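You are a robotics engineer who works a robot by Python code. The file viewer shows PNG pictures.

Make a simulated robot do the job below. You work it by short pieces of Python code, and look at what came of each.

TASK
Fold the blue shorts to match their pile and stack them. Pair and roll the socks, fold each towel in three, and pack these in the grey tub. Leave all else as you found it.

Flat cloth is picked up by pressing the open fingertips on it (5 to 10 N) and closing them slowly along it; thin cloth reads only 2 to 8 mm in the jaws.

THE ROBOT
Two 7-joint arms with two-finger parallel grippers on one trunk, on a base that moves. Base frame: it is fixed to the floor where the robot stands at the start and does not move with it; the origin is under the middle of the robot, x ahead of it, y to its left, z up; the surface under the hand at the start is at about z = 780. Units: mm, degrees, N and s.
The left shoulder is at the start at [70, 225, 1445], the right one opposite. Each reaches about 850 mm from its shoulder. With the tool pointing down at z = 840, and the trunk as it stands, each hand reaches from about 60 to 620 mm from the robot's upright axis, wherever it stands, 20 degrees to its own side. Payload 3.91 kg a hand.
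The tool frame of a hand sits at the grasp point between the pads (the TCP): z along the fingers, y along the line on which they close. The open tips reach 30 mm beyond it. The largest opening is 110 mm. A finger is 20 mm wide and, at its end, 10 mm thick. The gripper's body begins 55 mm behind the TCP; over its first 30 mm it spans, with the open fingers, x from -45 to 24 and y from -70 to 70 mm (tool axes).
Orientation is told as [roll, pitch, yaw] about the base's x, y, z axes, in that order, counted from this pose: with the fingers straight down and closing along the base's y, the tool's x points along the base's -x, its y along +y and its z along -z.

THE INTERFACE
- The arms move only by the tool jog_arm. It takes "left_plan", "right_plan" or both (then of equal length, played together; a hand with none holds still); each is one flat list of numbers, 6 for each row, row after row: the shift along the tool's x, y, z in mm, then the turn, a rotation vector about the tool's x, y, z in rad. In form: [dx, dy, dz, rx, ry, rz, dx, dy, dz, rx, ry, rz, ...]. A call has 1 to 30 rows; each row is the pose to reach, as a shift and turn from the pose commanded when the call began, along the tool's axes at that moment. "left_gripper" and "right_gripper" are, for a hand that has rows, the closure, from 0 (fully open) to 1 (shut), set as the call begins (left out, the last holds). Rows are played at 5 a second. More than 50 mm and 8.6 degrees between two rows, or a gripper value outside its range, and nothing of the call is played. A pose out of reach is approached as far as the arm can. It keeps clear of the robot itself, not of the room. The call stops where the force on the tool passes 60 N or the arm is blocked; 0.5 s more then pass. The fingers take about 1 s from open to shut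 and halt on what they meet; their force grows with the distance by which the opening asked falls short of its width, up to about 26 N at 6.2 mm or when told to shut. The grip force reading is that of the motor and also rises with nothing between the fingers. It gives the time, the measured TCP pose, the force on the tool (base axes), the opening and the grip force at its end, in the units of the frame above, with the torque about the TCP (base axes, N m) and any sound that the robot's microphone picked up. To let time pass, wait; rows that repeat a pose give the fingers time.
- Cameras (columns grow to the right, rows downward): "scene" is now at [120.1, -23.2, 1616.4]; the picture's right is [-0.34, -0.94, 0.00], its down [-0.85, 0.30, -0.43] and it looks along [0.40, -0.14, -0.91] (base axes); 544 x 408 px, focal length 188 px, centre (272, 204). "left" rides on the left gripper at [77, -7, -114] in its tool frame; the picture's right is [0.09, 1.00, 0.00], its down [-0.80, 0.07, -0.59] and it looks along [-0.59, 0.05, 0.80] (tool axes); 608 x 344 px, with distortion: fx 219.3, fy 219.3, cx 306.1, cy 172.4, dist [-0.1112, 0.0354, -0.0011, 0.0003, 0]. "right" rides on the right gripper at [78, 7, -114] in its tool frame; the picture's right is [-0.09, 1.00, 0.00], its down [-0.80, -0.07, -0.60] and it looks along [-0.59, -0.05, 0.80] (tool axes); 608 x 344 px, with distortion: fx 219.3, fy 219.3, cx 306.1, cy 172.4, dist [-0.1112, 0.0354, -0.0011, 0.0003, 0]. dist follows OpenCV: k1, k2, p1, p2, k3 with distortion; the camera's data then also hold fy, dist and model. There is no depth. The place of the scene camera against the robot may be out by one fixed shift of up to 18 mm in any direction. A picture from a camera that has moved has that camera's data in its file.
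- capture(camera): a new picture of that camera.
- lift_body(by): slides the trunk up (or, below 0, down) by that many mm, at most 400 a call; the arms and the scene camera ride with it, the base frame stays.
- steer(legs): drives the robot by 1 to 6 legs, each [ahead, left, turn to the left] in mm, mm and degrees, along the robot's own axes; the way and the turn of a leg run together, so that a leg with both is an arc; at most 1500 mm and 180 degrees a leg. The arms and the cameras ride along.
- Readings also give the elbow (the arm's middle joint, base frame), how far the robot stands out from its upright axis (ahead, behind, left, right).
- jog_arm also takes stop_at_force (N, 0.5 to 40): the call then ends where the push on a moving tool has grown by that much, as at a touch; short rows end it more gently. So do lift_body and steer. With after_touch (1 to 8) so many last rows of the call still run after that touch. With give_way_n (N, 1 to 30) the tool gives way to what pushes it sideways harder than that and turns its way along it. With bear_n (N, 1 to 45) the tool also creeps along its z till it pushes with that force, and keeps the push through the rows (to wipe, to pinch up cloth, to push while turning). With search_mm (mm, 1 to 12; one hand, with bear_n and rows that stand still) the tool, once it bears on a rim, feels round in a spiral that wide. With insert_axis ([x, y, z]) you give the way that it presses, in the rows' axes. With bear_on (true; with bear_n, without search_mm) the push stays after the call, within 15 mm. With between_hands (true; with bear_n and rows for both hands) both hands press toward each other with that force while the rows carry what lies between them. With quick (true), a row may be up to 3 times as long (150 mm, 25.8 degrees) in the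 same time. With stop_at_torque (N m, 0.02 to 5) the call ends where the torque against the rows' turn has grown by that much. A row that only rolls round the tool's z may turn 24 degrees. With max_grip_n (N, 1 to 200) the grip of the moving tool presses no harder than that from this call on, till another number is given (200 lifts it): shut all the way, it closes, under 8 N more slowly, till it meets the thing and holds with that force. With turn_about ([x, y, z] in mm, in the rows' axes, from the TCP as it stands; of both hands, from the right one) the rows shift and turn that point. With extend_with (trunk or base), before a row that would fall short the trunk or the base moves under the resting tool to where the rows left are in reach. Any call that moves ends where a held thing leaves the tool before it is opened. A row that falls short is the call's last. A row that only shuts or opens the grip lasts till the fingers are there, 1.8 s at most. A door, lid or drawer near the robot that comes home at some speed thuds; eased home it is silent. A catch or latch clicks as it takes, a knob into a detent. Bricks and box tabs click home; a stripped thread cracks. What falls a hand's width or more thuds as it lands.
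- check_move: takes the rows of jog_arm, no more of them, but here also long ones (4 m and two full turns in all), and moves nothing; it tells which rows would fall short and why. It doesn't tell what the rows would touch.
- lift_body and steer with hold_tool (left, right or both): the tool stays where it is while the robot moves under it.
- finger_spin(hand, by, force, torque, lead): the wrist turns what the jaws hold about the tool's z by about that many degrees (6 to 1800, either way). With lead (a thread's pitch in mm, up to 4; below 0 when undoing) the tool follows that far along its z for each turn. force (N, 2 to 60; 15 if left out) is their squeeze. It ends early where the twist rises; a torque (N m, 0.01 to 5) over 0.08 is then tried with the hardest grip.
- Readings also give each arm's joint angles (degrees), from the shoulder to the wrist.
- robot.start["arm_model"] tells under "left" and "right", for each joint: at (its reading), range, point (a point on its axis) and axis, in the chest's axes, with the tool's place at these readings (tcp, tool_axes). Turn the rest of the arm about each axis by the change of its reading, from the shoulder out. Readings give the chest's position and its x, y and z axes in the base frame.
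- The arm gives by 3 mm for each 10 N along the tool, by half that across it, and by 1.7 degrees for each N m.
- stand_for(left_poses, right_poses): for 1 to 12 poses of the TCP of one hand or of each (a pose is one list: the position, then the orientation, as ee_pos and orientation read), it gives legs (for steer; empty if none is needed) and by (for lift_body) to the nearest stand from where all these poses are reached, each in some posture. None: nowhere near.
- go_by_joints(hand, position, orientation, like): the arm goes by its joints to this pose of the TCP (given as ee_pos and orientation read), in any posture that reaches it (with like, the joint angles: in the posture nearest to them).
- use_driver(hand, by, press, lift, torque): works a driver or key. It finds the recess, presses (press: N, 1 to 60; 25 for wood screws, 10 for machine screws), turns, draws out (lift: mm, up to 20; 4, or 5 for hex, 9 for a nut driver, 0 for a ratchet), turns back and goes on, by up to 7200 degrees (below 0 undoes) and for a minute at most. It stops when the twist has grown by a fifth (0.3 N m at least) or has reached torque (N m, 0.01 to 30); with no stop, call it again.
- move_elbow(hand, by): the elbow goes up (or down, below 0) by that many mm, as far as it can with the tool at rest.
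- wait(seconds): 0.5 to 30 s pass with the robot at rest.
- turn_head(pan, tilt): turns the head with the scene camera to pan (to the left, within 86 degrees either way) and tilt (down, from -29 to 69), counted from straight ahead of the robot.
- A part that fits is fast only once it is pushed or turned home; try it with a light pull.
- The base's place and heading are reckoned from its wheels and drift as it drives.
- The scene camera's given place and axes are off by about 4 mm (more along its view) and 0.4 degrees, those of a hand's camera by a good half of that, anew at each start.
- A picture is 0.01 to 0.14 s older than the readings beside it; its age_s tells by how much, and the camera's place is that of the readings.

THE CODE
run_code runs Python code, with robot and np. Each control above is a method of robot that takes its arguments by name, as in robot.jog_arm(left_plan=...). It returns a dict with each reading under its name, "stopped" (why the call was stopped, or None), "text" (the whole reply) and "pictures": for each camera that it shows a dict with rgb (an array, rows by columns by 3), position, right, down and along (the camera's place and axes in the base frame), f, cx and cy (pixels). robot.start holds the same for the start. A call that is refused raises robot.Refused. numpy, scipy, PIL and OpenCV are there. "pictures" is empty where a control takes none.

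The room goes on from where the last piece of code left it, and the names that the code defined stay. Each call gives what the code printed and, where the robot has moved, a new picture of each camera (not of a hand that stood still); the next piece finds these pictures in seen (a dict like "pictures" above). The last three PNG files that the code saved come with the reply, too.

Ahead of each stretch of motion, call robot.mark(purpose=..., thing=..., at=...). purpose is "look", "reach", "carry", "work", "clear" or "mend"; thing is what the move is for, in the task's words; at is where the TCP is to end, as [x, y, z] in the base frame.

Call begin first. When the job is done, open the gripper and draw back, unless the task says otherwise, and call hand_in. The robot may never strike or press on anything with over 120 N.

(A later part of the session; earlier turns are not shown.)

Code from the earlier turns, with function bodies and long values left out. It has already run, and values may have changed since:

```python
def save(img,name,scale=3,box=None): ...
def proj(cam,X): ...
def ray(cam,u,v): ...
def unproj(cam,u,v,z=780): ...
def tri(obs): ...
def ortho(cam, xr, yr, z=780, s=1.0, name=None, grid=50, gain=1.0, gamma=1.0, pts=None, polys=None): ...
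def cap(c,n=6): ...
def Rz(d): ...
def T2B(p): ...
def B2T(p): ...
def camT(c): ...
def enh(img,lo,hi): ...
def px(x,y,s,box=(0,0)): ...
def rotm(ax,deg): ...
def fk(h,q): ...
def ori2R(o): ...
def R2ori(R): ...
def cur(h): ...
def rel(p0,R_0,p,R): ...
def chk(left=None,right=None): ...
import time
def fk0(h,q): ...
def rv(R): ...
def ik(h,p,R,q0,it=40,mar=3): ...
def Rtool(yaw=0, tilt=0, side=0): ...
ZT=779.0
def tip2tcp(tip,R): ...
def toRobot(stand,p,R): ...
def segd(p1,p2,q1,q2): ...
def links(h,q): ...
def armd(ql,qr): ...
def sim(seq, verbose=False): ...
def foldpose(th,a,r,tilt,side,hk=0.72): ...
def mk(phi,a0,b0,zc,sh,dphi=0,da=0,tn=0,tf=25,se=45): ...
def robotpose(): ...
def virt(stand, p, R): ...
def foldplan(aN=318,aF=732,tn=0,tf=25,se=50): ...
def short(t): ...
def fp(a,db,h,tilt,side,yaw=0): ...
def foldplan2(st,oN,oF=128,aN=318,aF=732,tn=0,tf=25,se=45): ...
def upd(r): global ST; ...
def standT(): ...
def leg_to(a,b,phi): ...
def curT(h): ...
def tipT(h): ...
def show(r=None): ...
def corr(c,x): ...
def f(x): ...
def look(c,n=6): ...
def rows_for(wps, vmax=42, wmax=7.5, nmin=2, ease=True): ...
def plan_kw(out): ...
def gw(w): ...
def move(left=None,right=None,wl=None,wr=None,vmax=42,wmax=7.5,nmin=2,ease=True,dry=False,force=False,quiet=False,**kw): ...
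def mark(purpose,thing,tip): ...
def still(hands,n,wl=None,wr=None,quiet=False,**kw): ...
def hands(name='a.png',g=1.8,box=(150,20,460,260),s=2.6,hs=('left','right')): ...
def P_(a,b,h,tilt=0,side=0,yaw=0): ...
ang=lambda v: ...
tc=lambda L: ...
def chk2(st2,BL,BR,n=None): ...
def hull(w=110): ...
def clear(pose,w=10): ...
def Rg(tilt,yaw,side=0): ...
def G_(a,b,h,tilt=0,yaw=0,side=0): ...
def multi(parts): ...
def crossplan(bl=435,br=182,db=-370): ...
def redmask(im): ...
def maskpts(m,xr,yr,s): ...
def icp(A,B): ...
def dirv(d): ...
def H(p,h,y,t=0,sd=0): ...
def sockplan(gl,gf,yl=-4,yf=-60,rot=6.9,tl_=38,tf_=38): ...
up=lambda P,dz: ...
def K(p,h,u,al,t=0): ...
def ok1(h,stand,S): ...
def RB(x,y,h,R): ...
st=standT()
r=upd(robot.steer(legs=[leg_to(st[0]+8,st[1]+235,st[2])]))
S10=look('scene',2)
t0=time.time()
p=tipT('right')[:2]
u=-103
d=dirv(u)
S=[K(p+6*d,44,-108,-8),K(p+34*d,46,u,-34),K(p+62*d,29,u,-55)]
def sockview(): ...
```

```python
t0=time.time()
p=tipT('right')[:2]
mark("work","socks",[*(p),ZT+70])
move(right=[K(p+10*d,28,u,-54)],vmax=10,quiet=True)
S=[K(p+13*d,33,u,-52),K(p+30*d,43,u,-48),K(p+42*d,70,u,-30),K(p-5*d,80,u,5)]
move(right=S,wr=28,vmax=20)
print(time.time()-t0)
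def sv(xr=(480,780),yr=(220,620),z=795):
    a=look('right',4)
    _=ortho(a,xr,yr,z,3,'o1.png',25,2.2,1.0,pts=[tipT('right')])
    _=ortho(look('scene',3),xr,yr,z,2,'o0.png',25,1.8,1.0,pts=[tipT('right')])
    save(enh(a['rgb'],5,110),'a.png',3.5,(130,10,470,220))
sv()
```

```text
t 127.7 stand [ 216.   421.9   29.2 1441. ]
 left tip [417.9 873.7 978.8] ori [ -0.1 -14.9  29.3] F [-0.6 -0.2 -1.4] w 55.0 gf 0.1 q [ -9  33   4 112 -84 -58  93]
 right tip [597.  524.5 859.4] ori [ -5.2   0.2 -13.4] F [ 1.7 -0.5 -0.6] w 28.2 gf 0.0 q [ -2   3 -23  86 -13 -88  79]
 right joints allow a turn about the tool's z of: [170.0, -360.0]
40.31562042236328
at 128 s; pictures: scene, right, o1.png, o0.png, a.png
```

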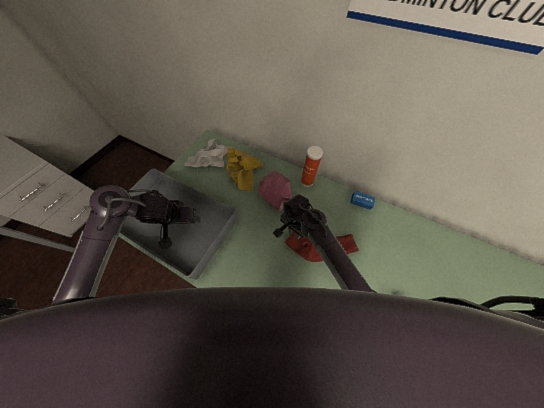

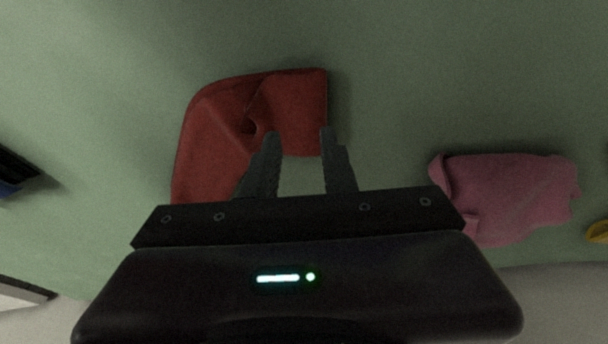

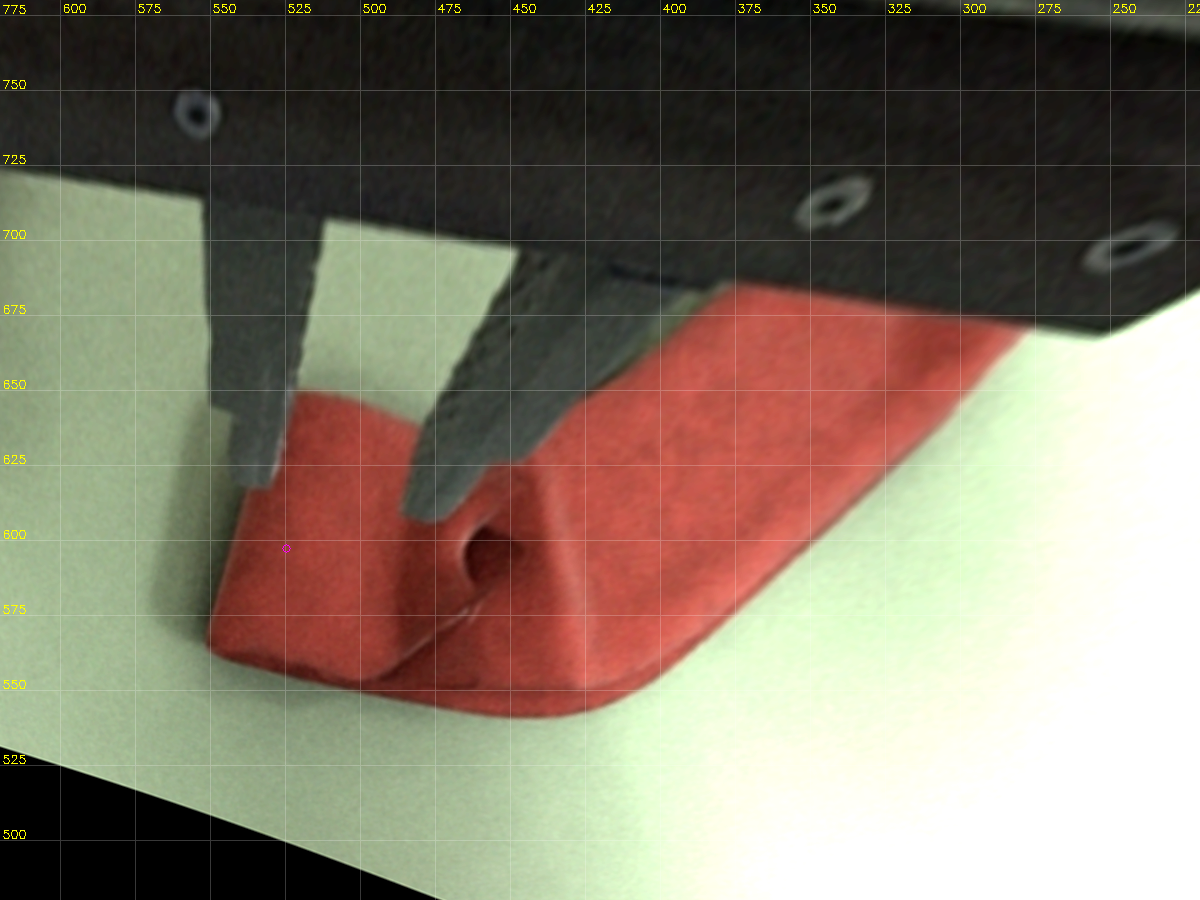

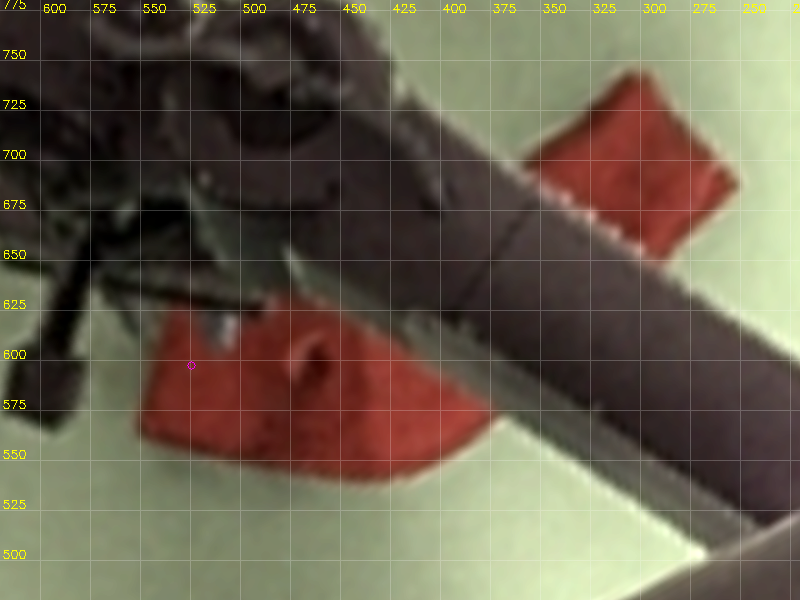

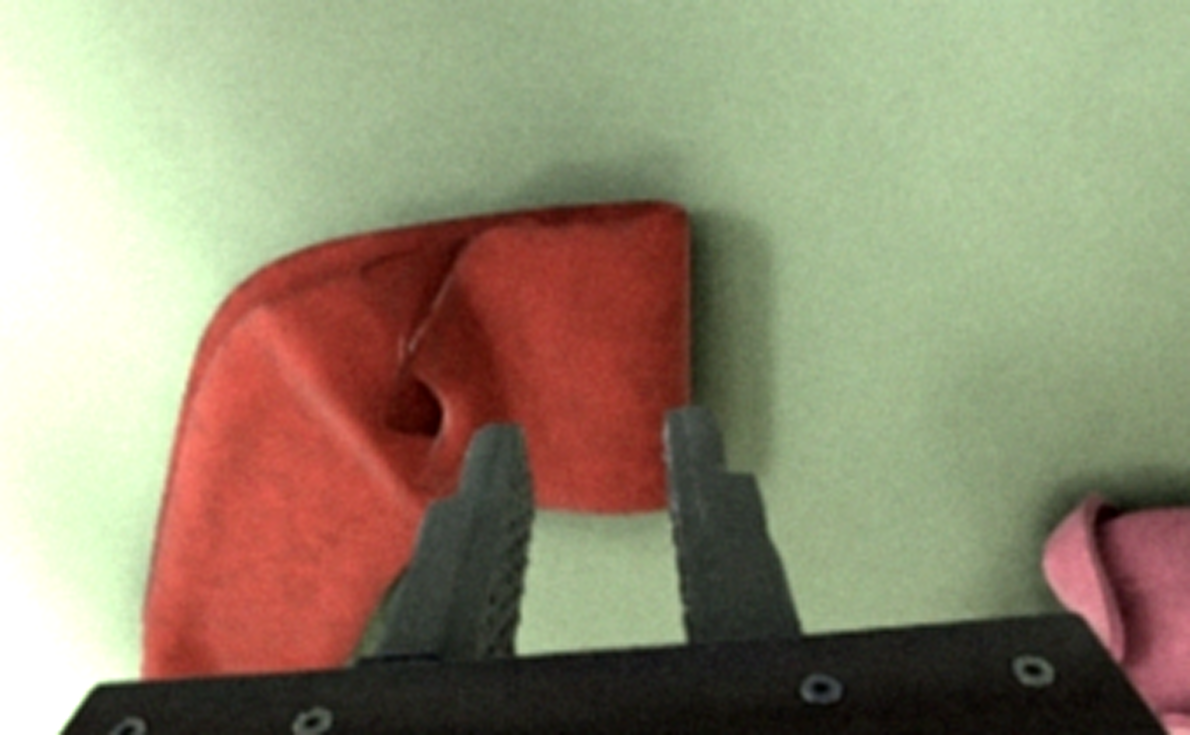

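```python
t0=time.time()
u=-105;d=dirv(u);F0=np.array([606,541.])
g=F0+13*d
mark("work","socks",[*g,ZT+10])
move(right=[K(g-8*d,45,u,15),K(g-2*d,16,u,18)],wr=40,vmax=22,quiet=True)
r=still(['right'],3,bear_n=6)
r=still(['right'],6,wr=0,bear_n=6)
print(time.time()-t0)
save(enh(look('right',4)['rgb'],5,110),'a.png',3.5,(130,10,470,220))
```

```text
t 129.9 stand [ 216.   421.9   29.2 1440.9]
 left tip [418.1 873.8 978.7] ori [ -0.1 -14.9  29.2] F [ 1.7 -1.1 -1.3] w 55.0 gf 0.0 q [ -9  33   4 112 -84 -58  93]
 right tip [602.8 529.5 791.3] ori [-17.7  -0.2 -14.8] F [1.8 1.  2. ] w 40.3 gf 0.0 q [ 13  -1 -31  57  -8 -85  82]
 right joints allow a turn about the tool's z of: [80.0, -360.0]
t 133.5 stand [ 216.   421.9   29.2 1441. ]
 left tip [418.  873.8 978.8] ori [ -0.1 -14.9  29.2] F [ 1.7 -1.1 -1.4] w 55.0 gf 0.0 q [ -9  33   4 112 -84 -58  93]
 right tip [602.7 529.  788. ] ori [-17.8  -0.3 -14.8] F [3.  0.9 5.7] w 5.5 gf 25.8 q [ 13  -1 -32  56  -8 -85  82]
 right joints allow a turn about the tool's z of: [80.0, -360.0]
63.4715518951416
at 134 s; pictures: scene, right, a.png
```

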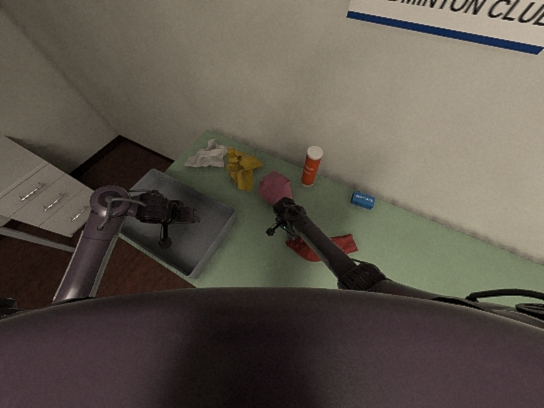

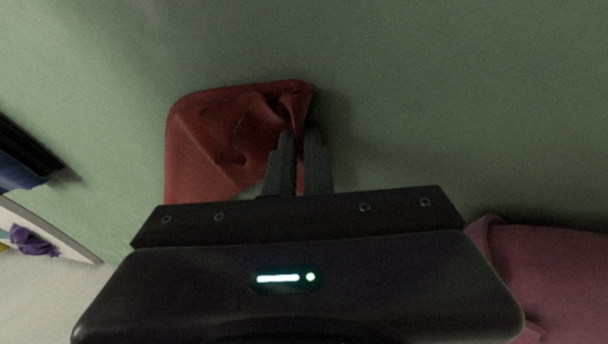

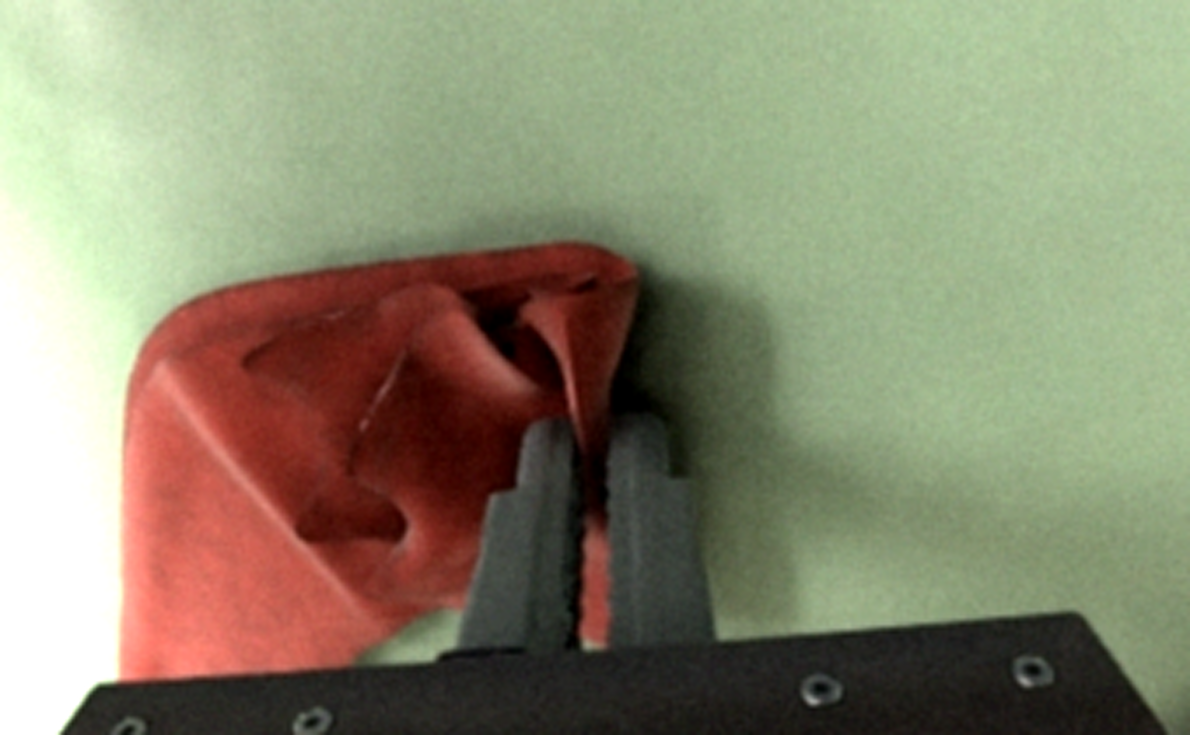

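```python
t0=time.time()
p=tipT('right')[:2]
S=[K(p+6*d,40,u,0),K(p+36*d,52,u+2,-32),K(p+70*d,34,u+4,-54)]
mark("work","socks",S[-1][0])
move(right=S,vmax=20)
save(enh(look('right',3)['rgb'],5,110),'b.png',3.5,(130,10,470,220))
_=ortho(look('scene',3),(480,780),(220,620),800,2,'o0.png',25,1.8,1.0,pts=[tipT('right')])
print(time.time()-t0)
```

```text
t 136.8 stand [ 216.   421.9   29.2 1440.7]
 left tip [418.2 873.3 978.9] ori [ -0.1 -14.9  29.2] F [-0.1 -1.2  0.1] w 55.0 gf 0.1 q [ -8  33   4 111 -84 -58  93]
 right tip [584.2 460.6 810.8] ori [ 53.8   0.2 -10.9] F [ 0.6  0.3 -1.1] w 5.5 gf 26.2 q [-23   8  10  76 -51  -6  66]
 right joints allow a turn about the tool's z of: [110.0, -330.0]
57.76328372955322
at 137 s; pictures: scene, right, b.png, o0.png
```

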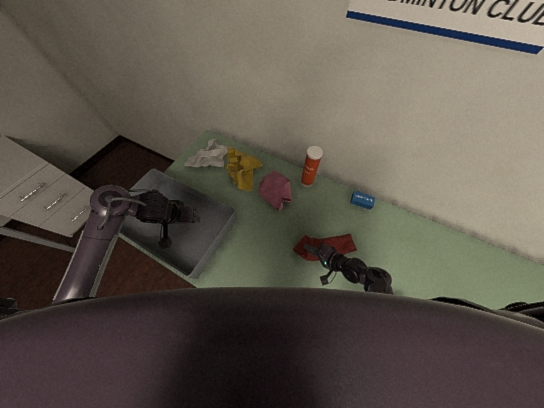

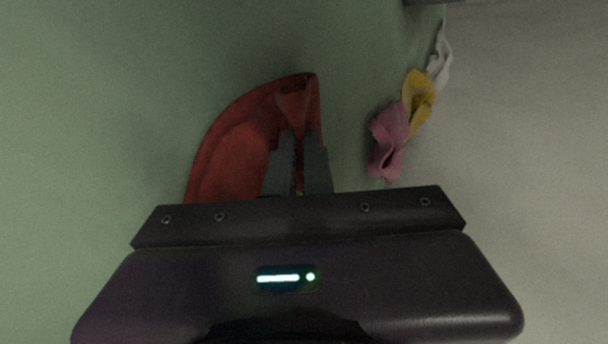

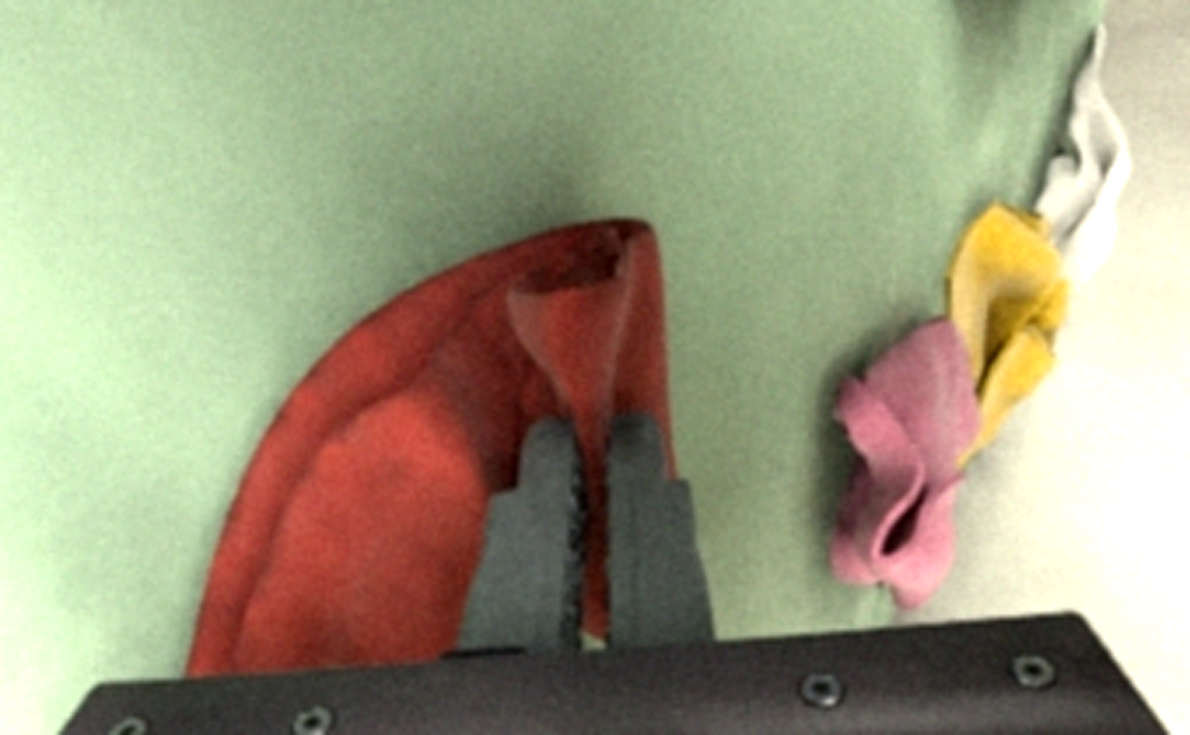

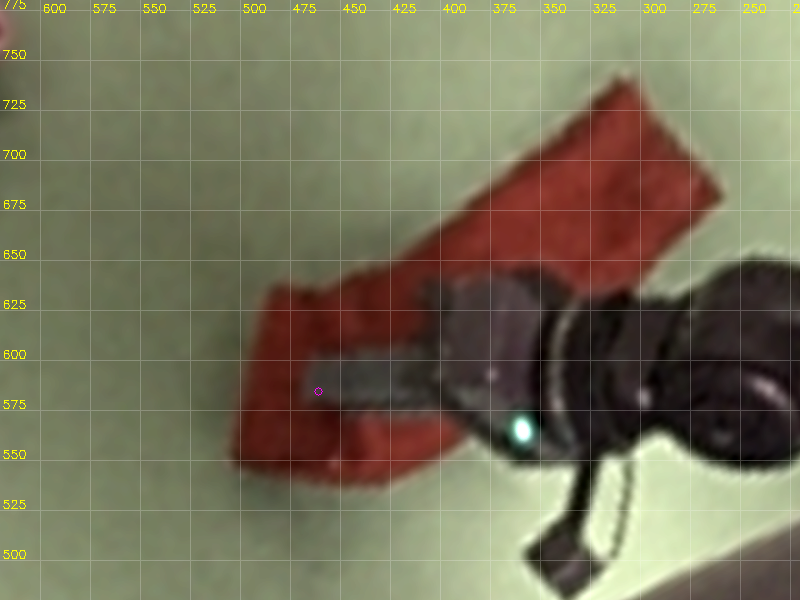

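```python
t0=time.time()
p=tipT('right')[:2];u=-101;d=dirv(u)
S=[K(p+3*d,36,u,-53),K(p+20*d,46,u,-48),K(p+32*d,72,u,-30),K(p-12*d,80,-95,8)]
mark("work","socks",S[-1][0])
move(right=S,wr=28,vmax=20)
print(time.time()-t0)
sv(z=800)
```

```text
t 139.5 stand [ 216.   421.9   29.2 1440.7]
 left tip [417.9 873.7 978.9] ori [ -0.1 -14.9  29.3] F [ 1.  -0.6 -1.3] w 55.0 gf 0.0 q [ -9  33   4 112 -84 -58  93]
 right tip [586.3 472.3 859.5] ori [-7.5 -0.1 -5. ] F [ 1.6 -1.4 -1.6] w 28.4 gf 0.1 q [ -7   8 -19  92 -30 -89  84]
 right joints allow a turn about the tool's z of: [190.0, -310.0]
24.840519905090332
at 139 s; pictures: scene, right, o1.png, o0.png, a.png
```

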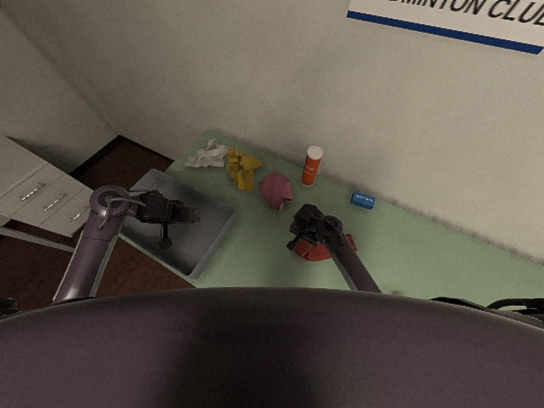

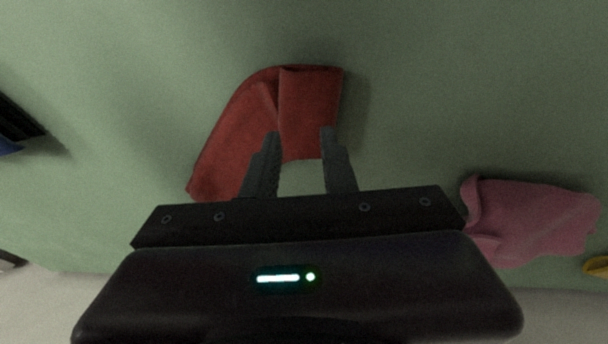

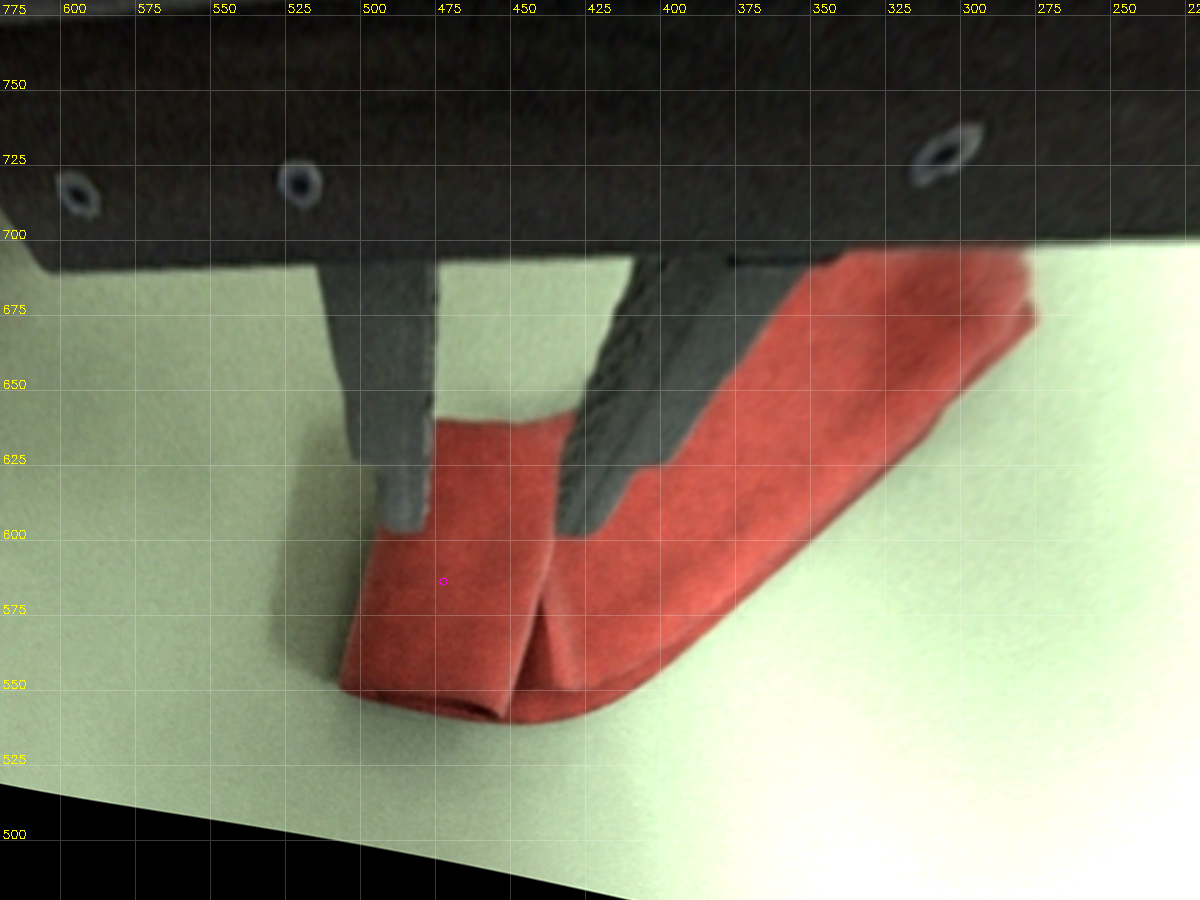

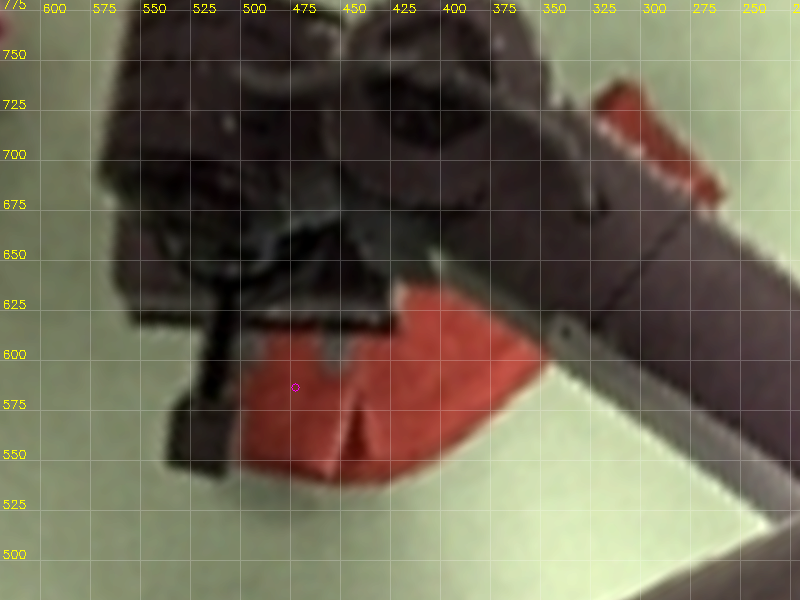

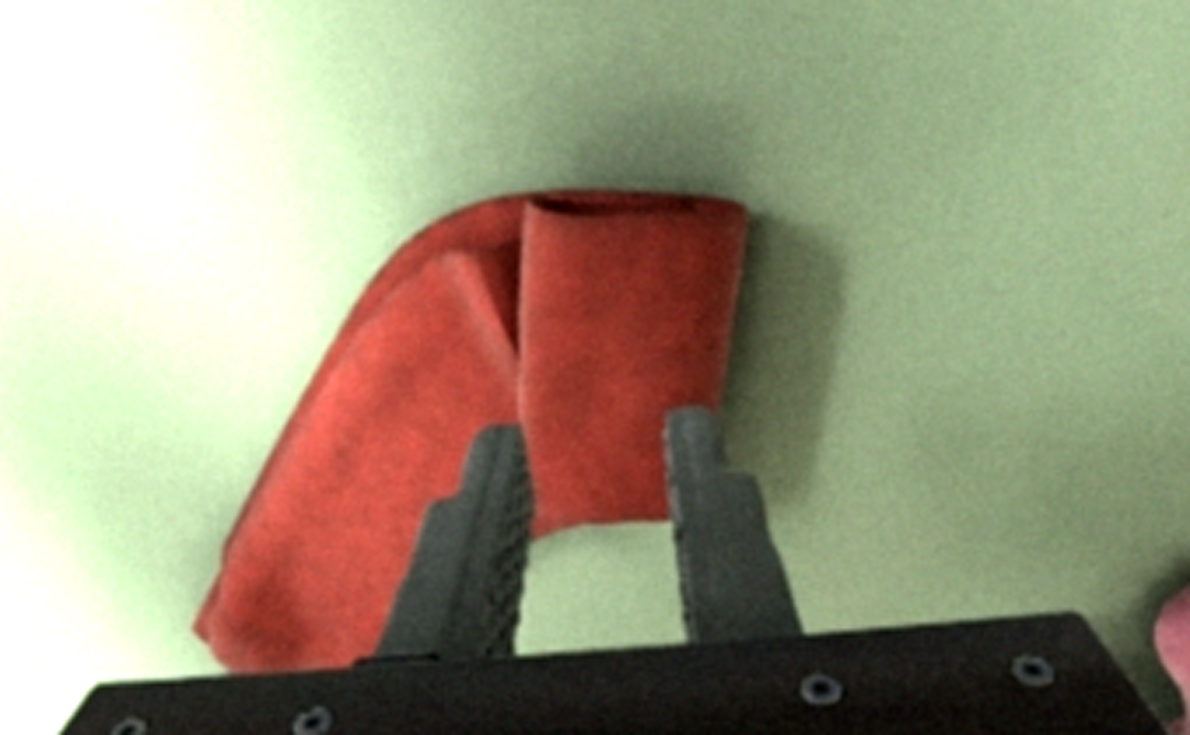

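```python
t0=time.time()
u=-102;d=dirv(u);F0=np.array([593,495.])
g=F0+13*d
E=np.array([622,392.])
S=[K(g+6*d,42,-97,0),K((g+E)/2+[-10,0],58,-75,-30),K(E,38,-52,-52)]
print(move(right=[K(g-2*d,16,u,20)]+S+[K(E+22*dirv(-52),50,-52,-46),K(E+32*dirv(-52),76,-52,-30)],dry=True))
mark("work","socks",[*g,ZT+10])
move(right=[K(g-8*d,48,u,17),K(g-2*d,17,u,20)],wr=42,vmax=22,quiet=True)
r=still(['right'],3,bear_n=6,quiet=True)
r=still(['right'],6,wr=0,bear_n=6)
print(time.time()-t0)
save(enh(look('right',4)['rgb'],5,110),'a.png',3.5,(130,10,470,220))
```

```text
rows 21 every row is in reach
True
t 143.8 stand [ 216.   421.9   29.2 1440.7]
 left tip [417.7 873.6 978.8] ori [ -0.1 -14.9  29.2] F [0.3 0.1 1. ] w 55.0 gf 0.1 q [ -8  33   4 111 -84 -58  93]
 right tip [590.4 482.6 793. ] ori [-20.2  -0.1 -11.9] F [0.3 0.6 5.9] w 9.7 gf 26.5 q [  8   4 -30  65 -20 -88  90]
 right joints allow a turn about the tool's z of: [150.0, -360.0]
52.234606981277466
at 145 s; pictures: scene, right, a.png
```

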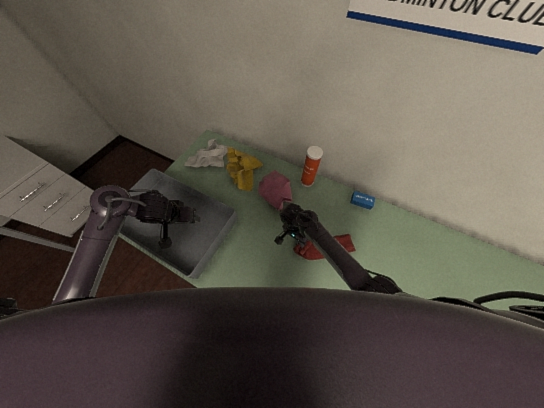

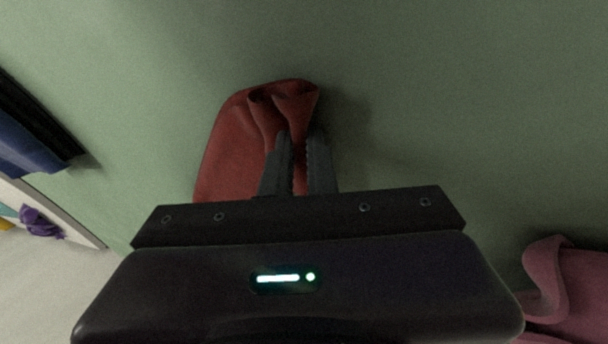

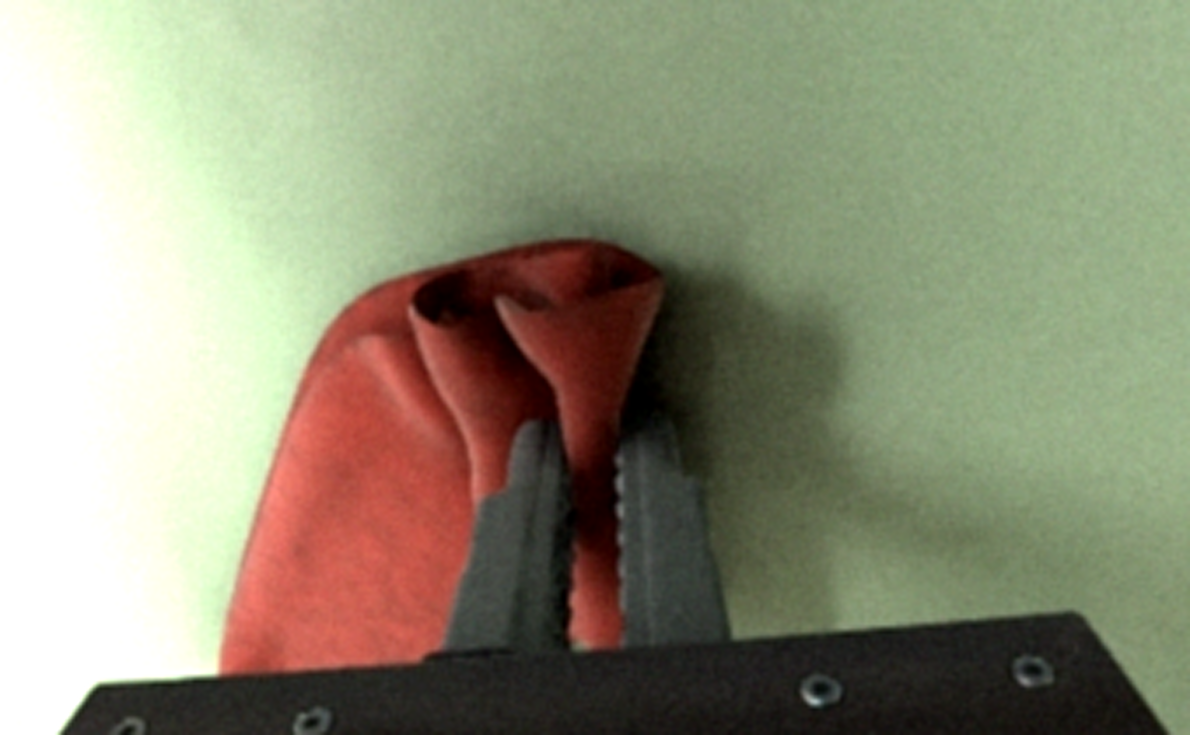

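```python
t0=time.time()
g=tipT('right')[:2];E=np.array([624,406.])
S=[K(g+5*d,42,-97,0),K((g+E)/2+[-8,0],56,-76,-30),K(E,39,-53,-52)]
mark("work","socks",S[-1][0])
move(right=S,vmax=20)
save(enh(look('right',3)['rgb'],5,110),'b.png',3.5,(130,10,470,220))
_=ortho(look('scene',3),(480,780),(220,620),800,2.5,'o0.png',25,1.8,1.0,pts=[tipT('right')])
print(time.time()-t0)
```

```text
t 149.2 stand [ 216.   421.9   29.1 1441.4]
 left tip [418.  872.4 979.4] ori [ -0.1 -14.9  29.2] F [-0.7 -1.2 -0.3] w 55.0 gf 0.1 q [ -9  33   4 112 -84 -58  93]
 right tip [625.2 404.8 814.6] ori [52.   0.  36.8] F [0.3 0.3 0.5] w 8.4 gf 22.9 q [ 28  24 -20  14 -83  -4  35]
 right joints allow a turn about the tool's z of: [140.0, -310.0]
77.6233172416687
at 152 s; pictures: scene, right, b.png, o0.png
```

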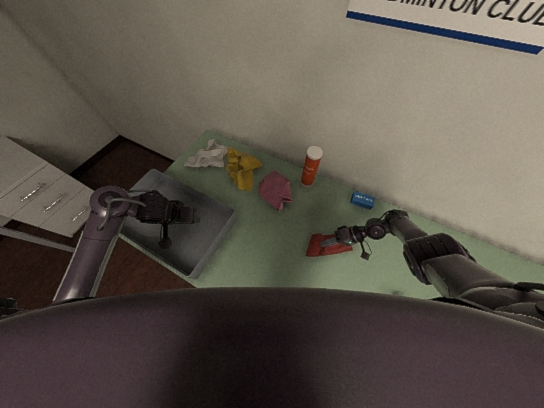

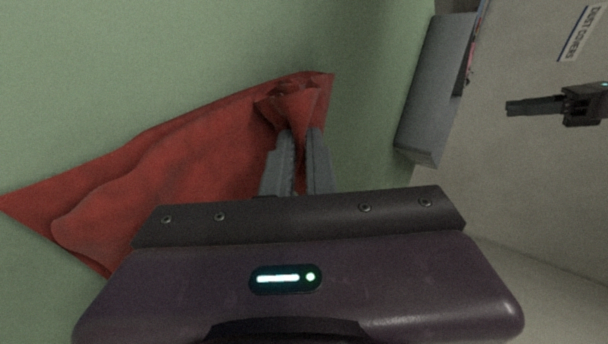

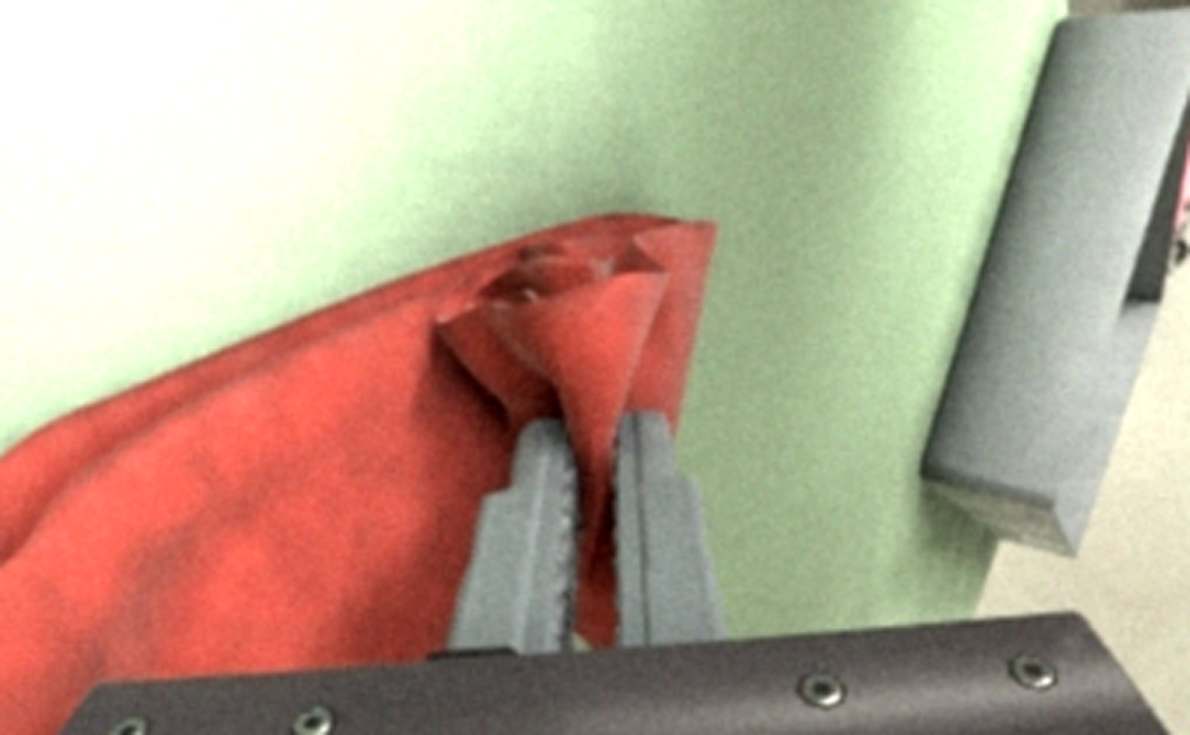

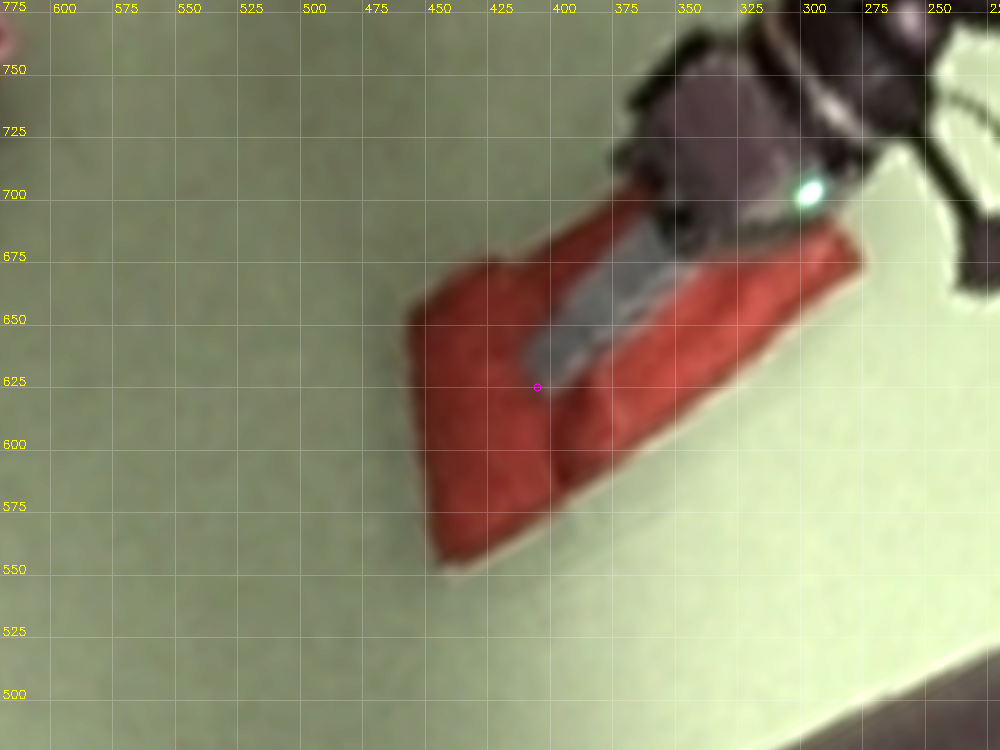

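```python
t0=time.time()
p=tipT('right')[:2];u=-53;d=dirv(u)
S=[K(p+3*d,40,u,-51),K(p+20*d,50,u,-46),K(p+30*d,76,u,-28),K(p-15*d,85,-62,8)]
mark("work","socks",S[-1][0])
move(right=S,wr=30,vmax=20)
print(time.time()-t0)
sv(z=802)
```

```text
t 154.8 stand [ 216.   421.9   29.2 1440.9]
 left tip [418.3 873.4 978.9] ori [ -0.1 -14.9  29.2] F [ 1.2 -0.7  0.6] w 55.0 gf 0.0 q [ -9  33   4 112 -84 -58  93]
 right tip [615.8 417.4 865.1] ori [-7.8  0.1 27.8] F [ 1.5 -1.2 -0.6] w 30.4 gf 0.1 q [ 11  30 -38  90 -80 -65 115]
 right joints allow a turn about the tool's z of: [230.0, -340.0]
28.929065704345703
at 155 s; pictures: scene, right, o1.png, o0.png, a.png
```

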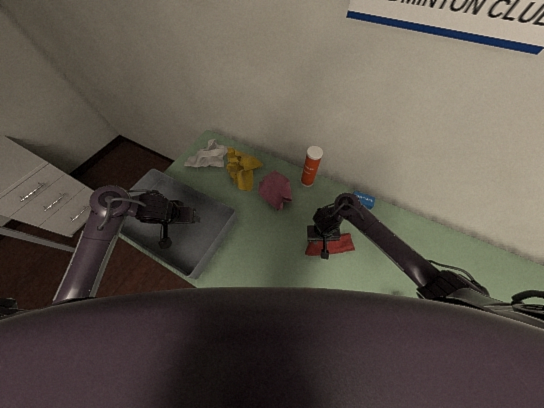

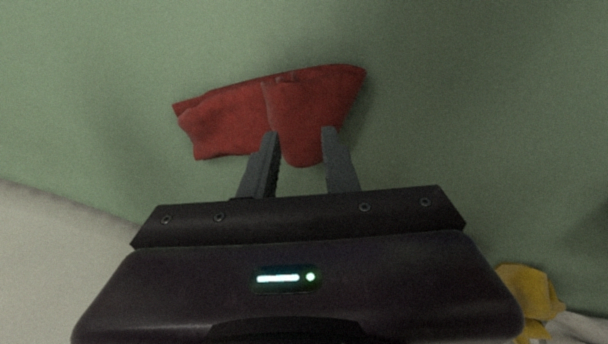

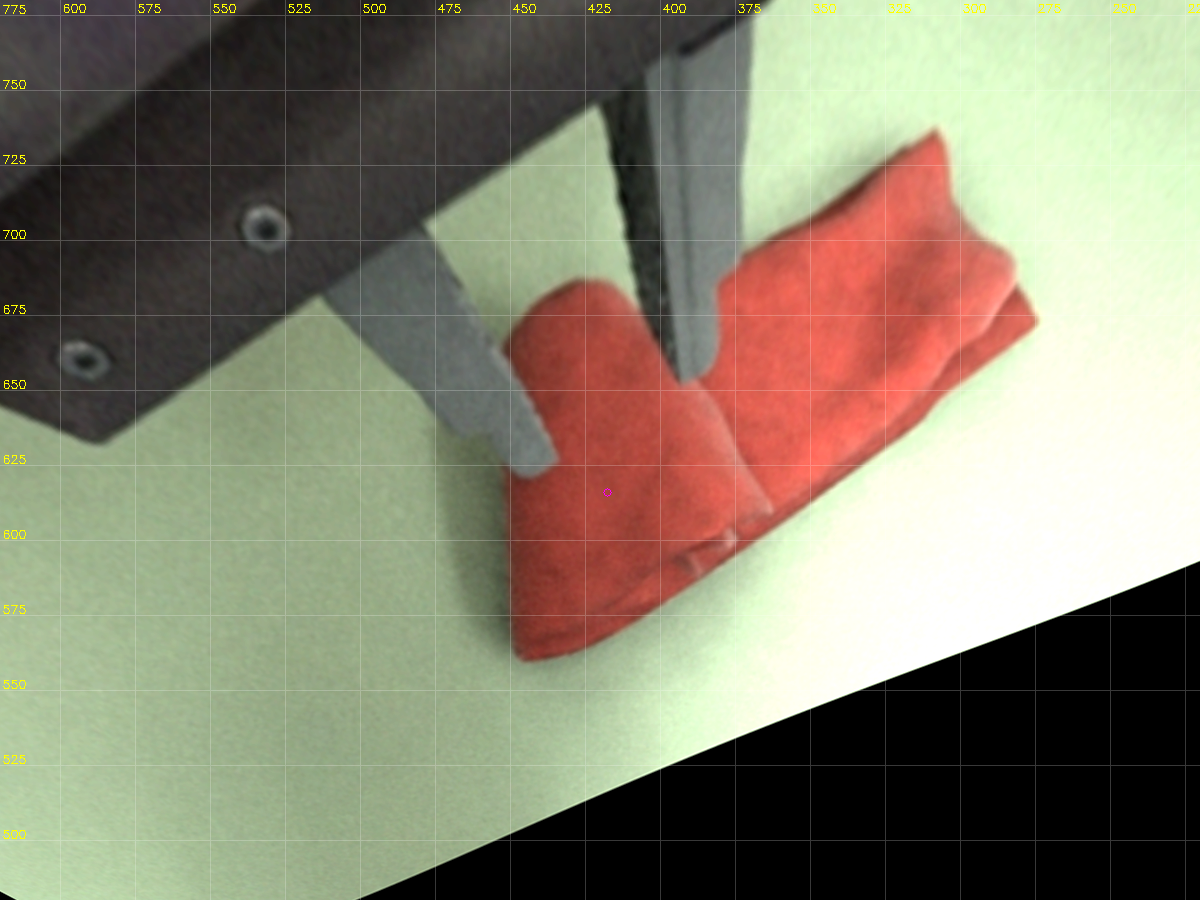

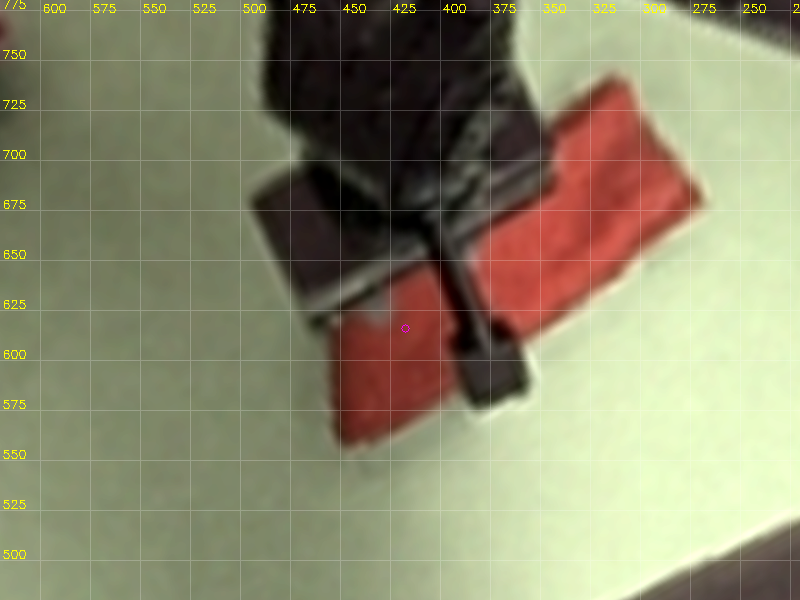

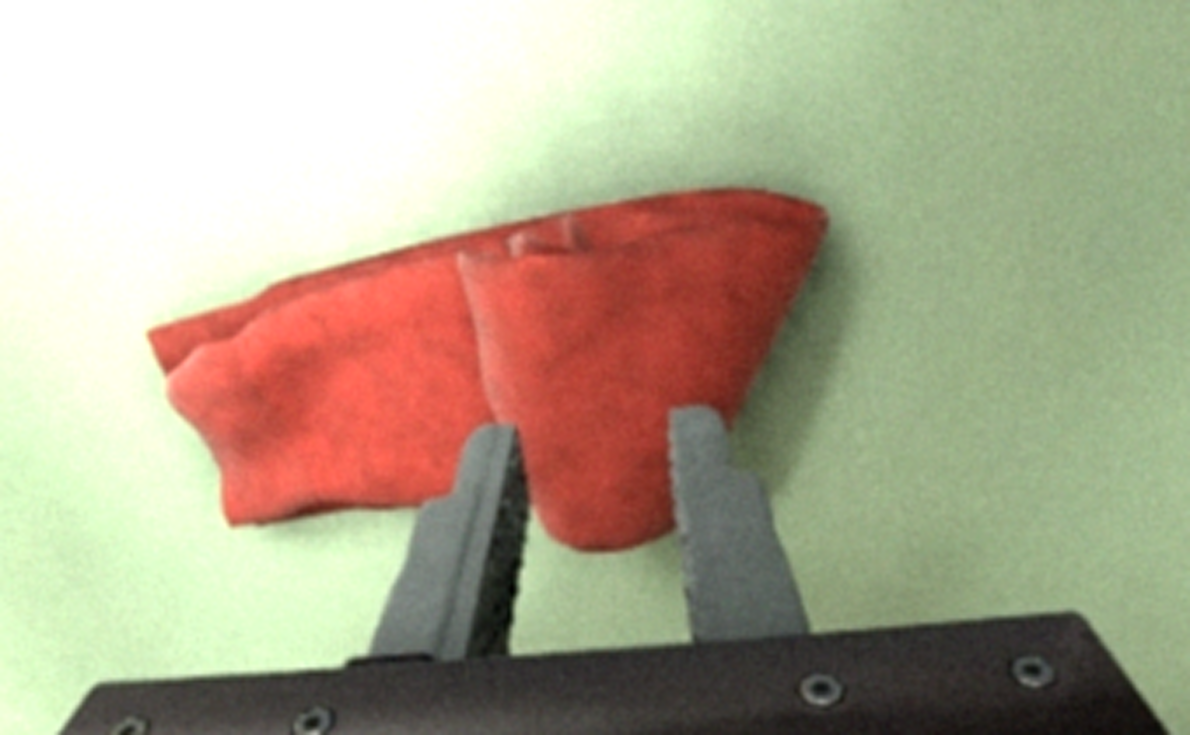

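```python
t0=time.time()
u=-76;d=dirv(u);F0=np.array([598,452.])
g=F0+14*d
E=np.array([622,396.])
S=[K(g+4*d,42,-72,0),K((g+E)/2,56,-64,-30),K(E,46,-58,-52)]
print(move(right=[K(g-2*d,16,u,18)]+S+[K(E+20*dirv(-58),58,-58,-46),K(E+28*dirv(-58),80,-58,-28)],dry=True))
mark("work","socks",[*g,ZT+10])
move(right=[K(g-8*d,50,u,15),K(g-2*d,16,u,18)],wr=44,vmax=22,quiet=True)
r=still(['right'],3,bear_n=6,quiet=True)
r=still(['right'],6,wr=0,bear_n=6)
print(time.time()-t0)
save(enh(look('right',4)['rgb'],5,130),'a.png',3.5,(130,10,470,220))
```

```text
rows 19 every row is in reach
True
t 159.8 stand [ 216.   421.9   29.2 1440.4]
 left tip [418.1 873.7 978.8] ori [ -0.1 -14.9  29.3] F [ 0.4 -0.5  0.7] w 55.0 gf 0.1 q [ -8  33   4 112 -84 -58  93]
 right tip [601.  438.5 788.9] ori [-18.2  -0.3  14. ] F [ 0.8 -0.5  5.2] w 7.0 gf 26.1 q [ 17  19 -49  68 -60 -72 116]
 right joints allow a turn about the tool's z of: [190.0, -350.0]
52.62651014328003
at 160 s; pictures: scene, right, a.png
```

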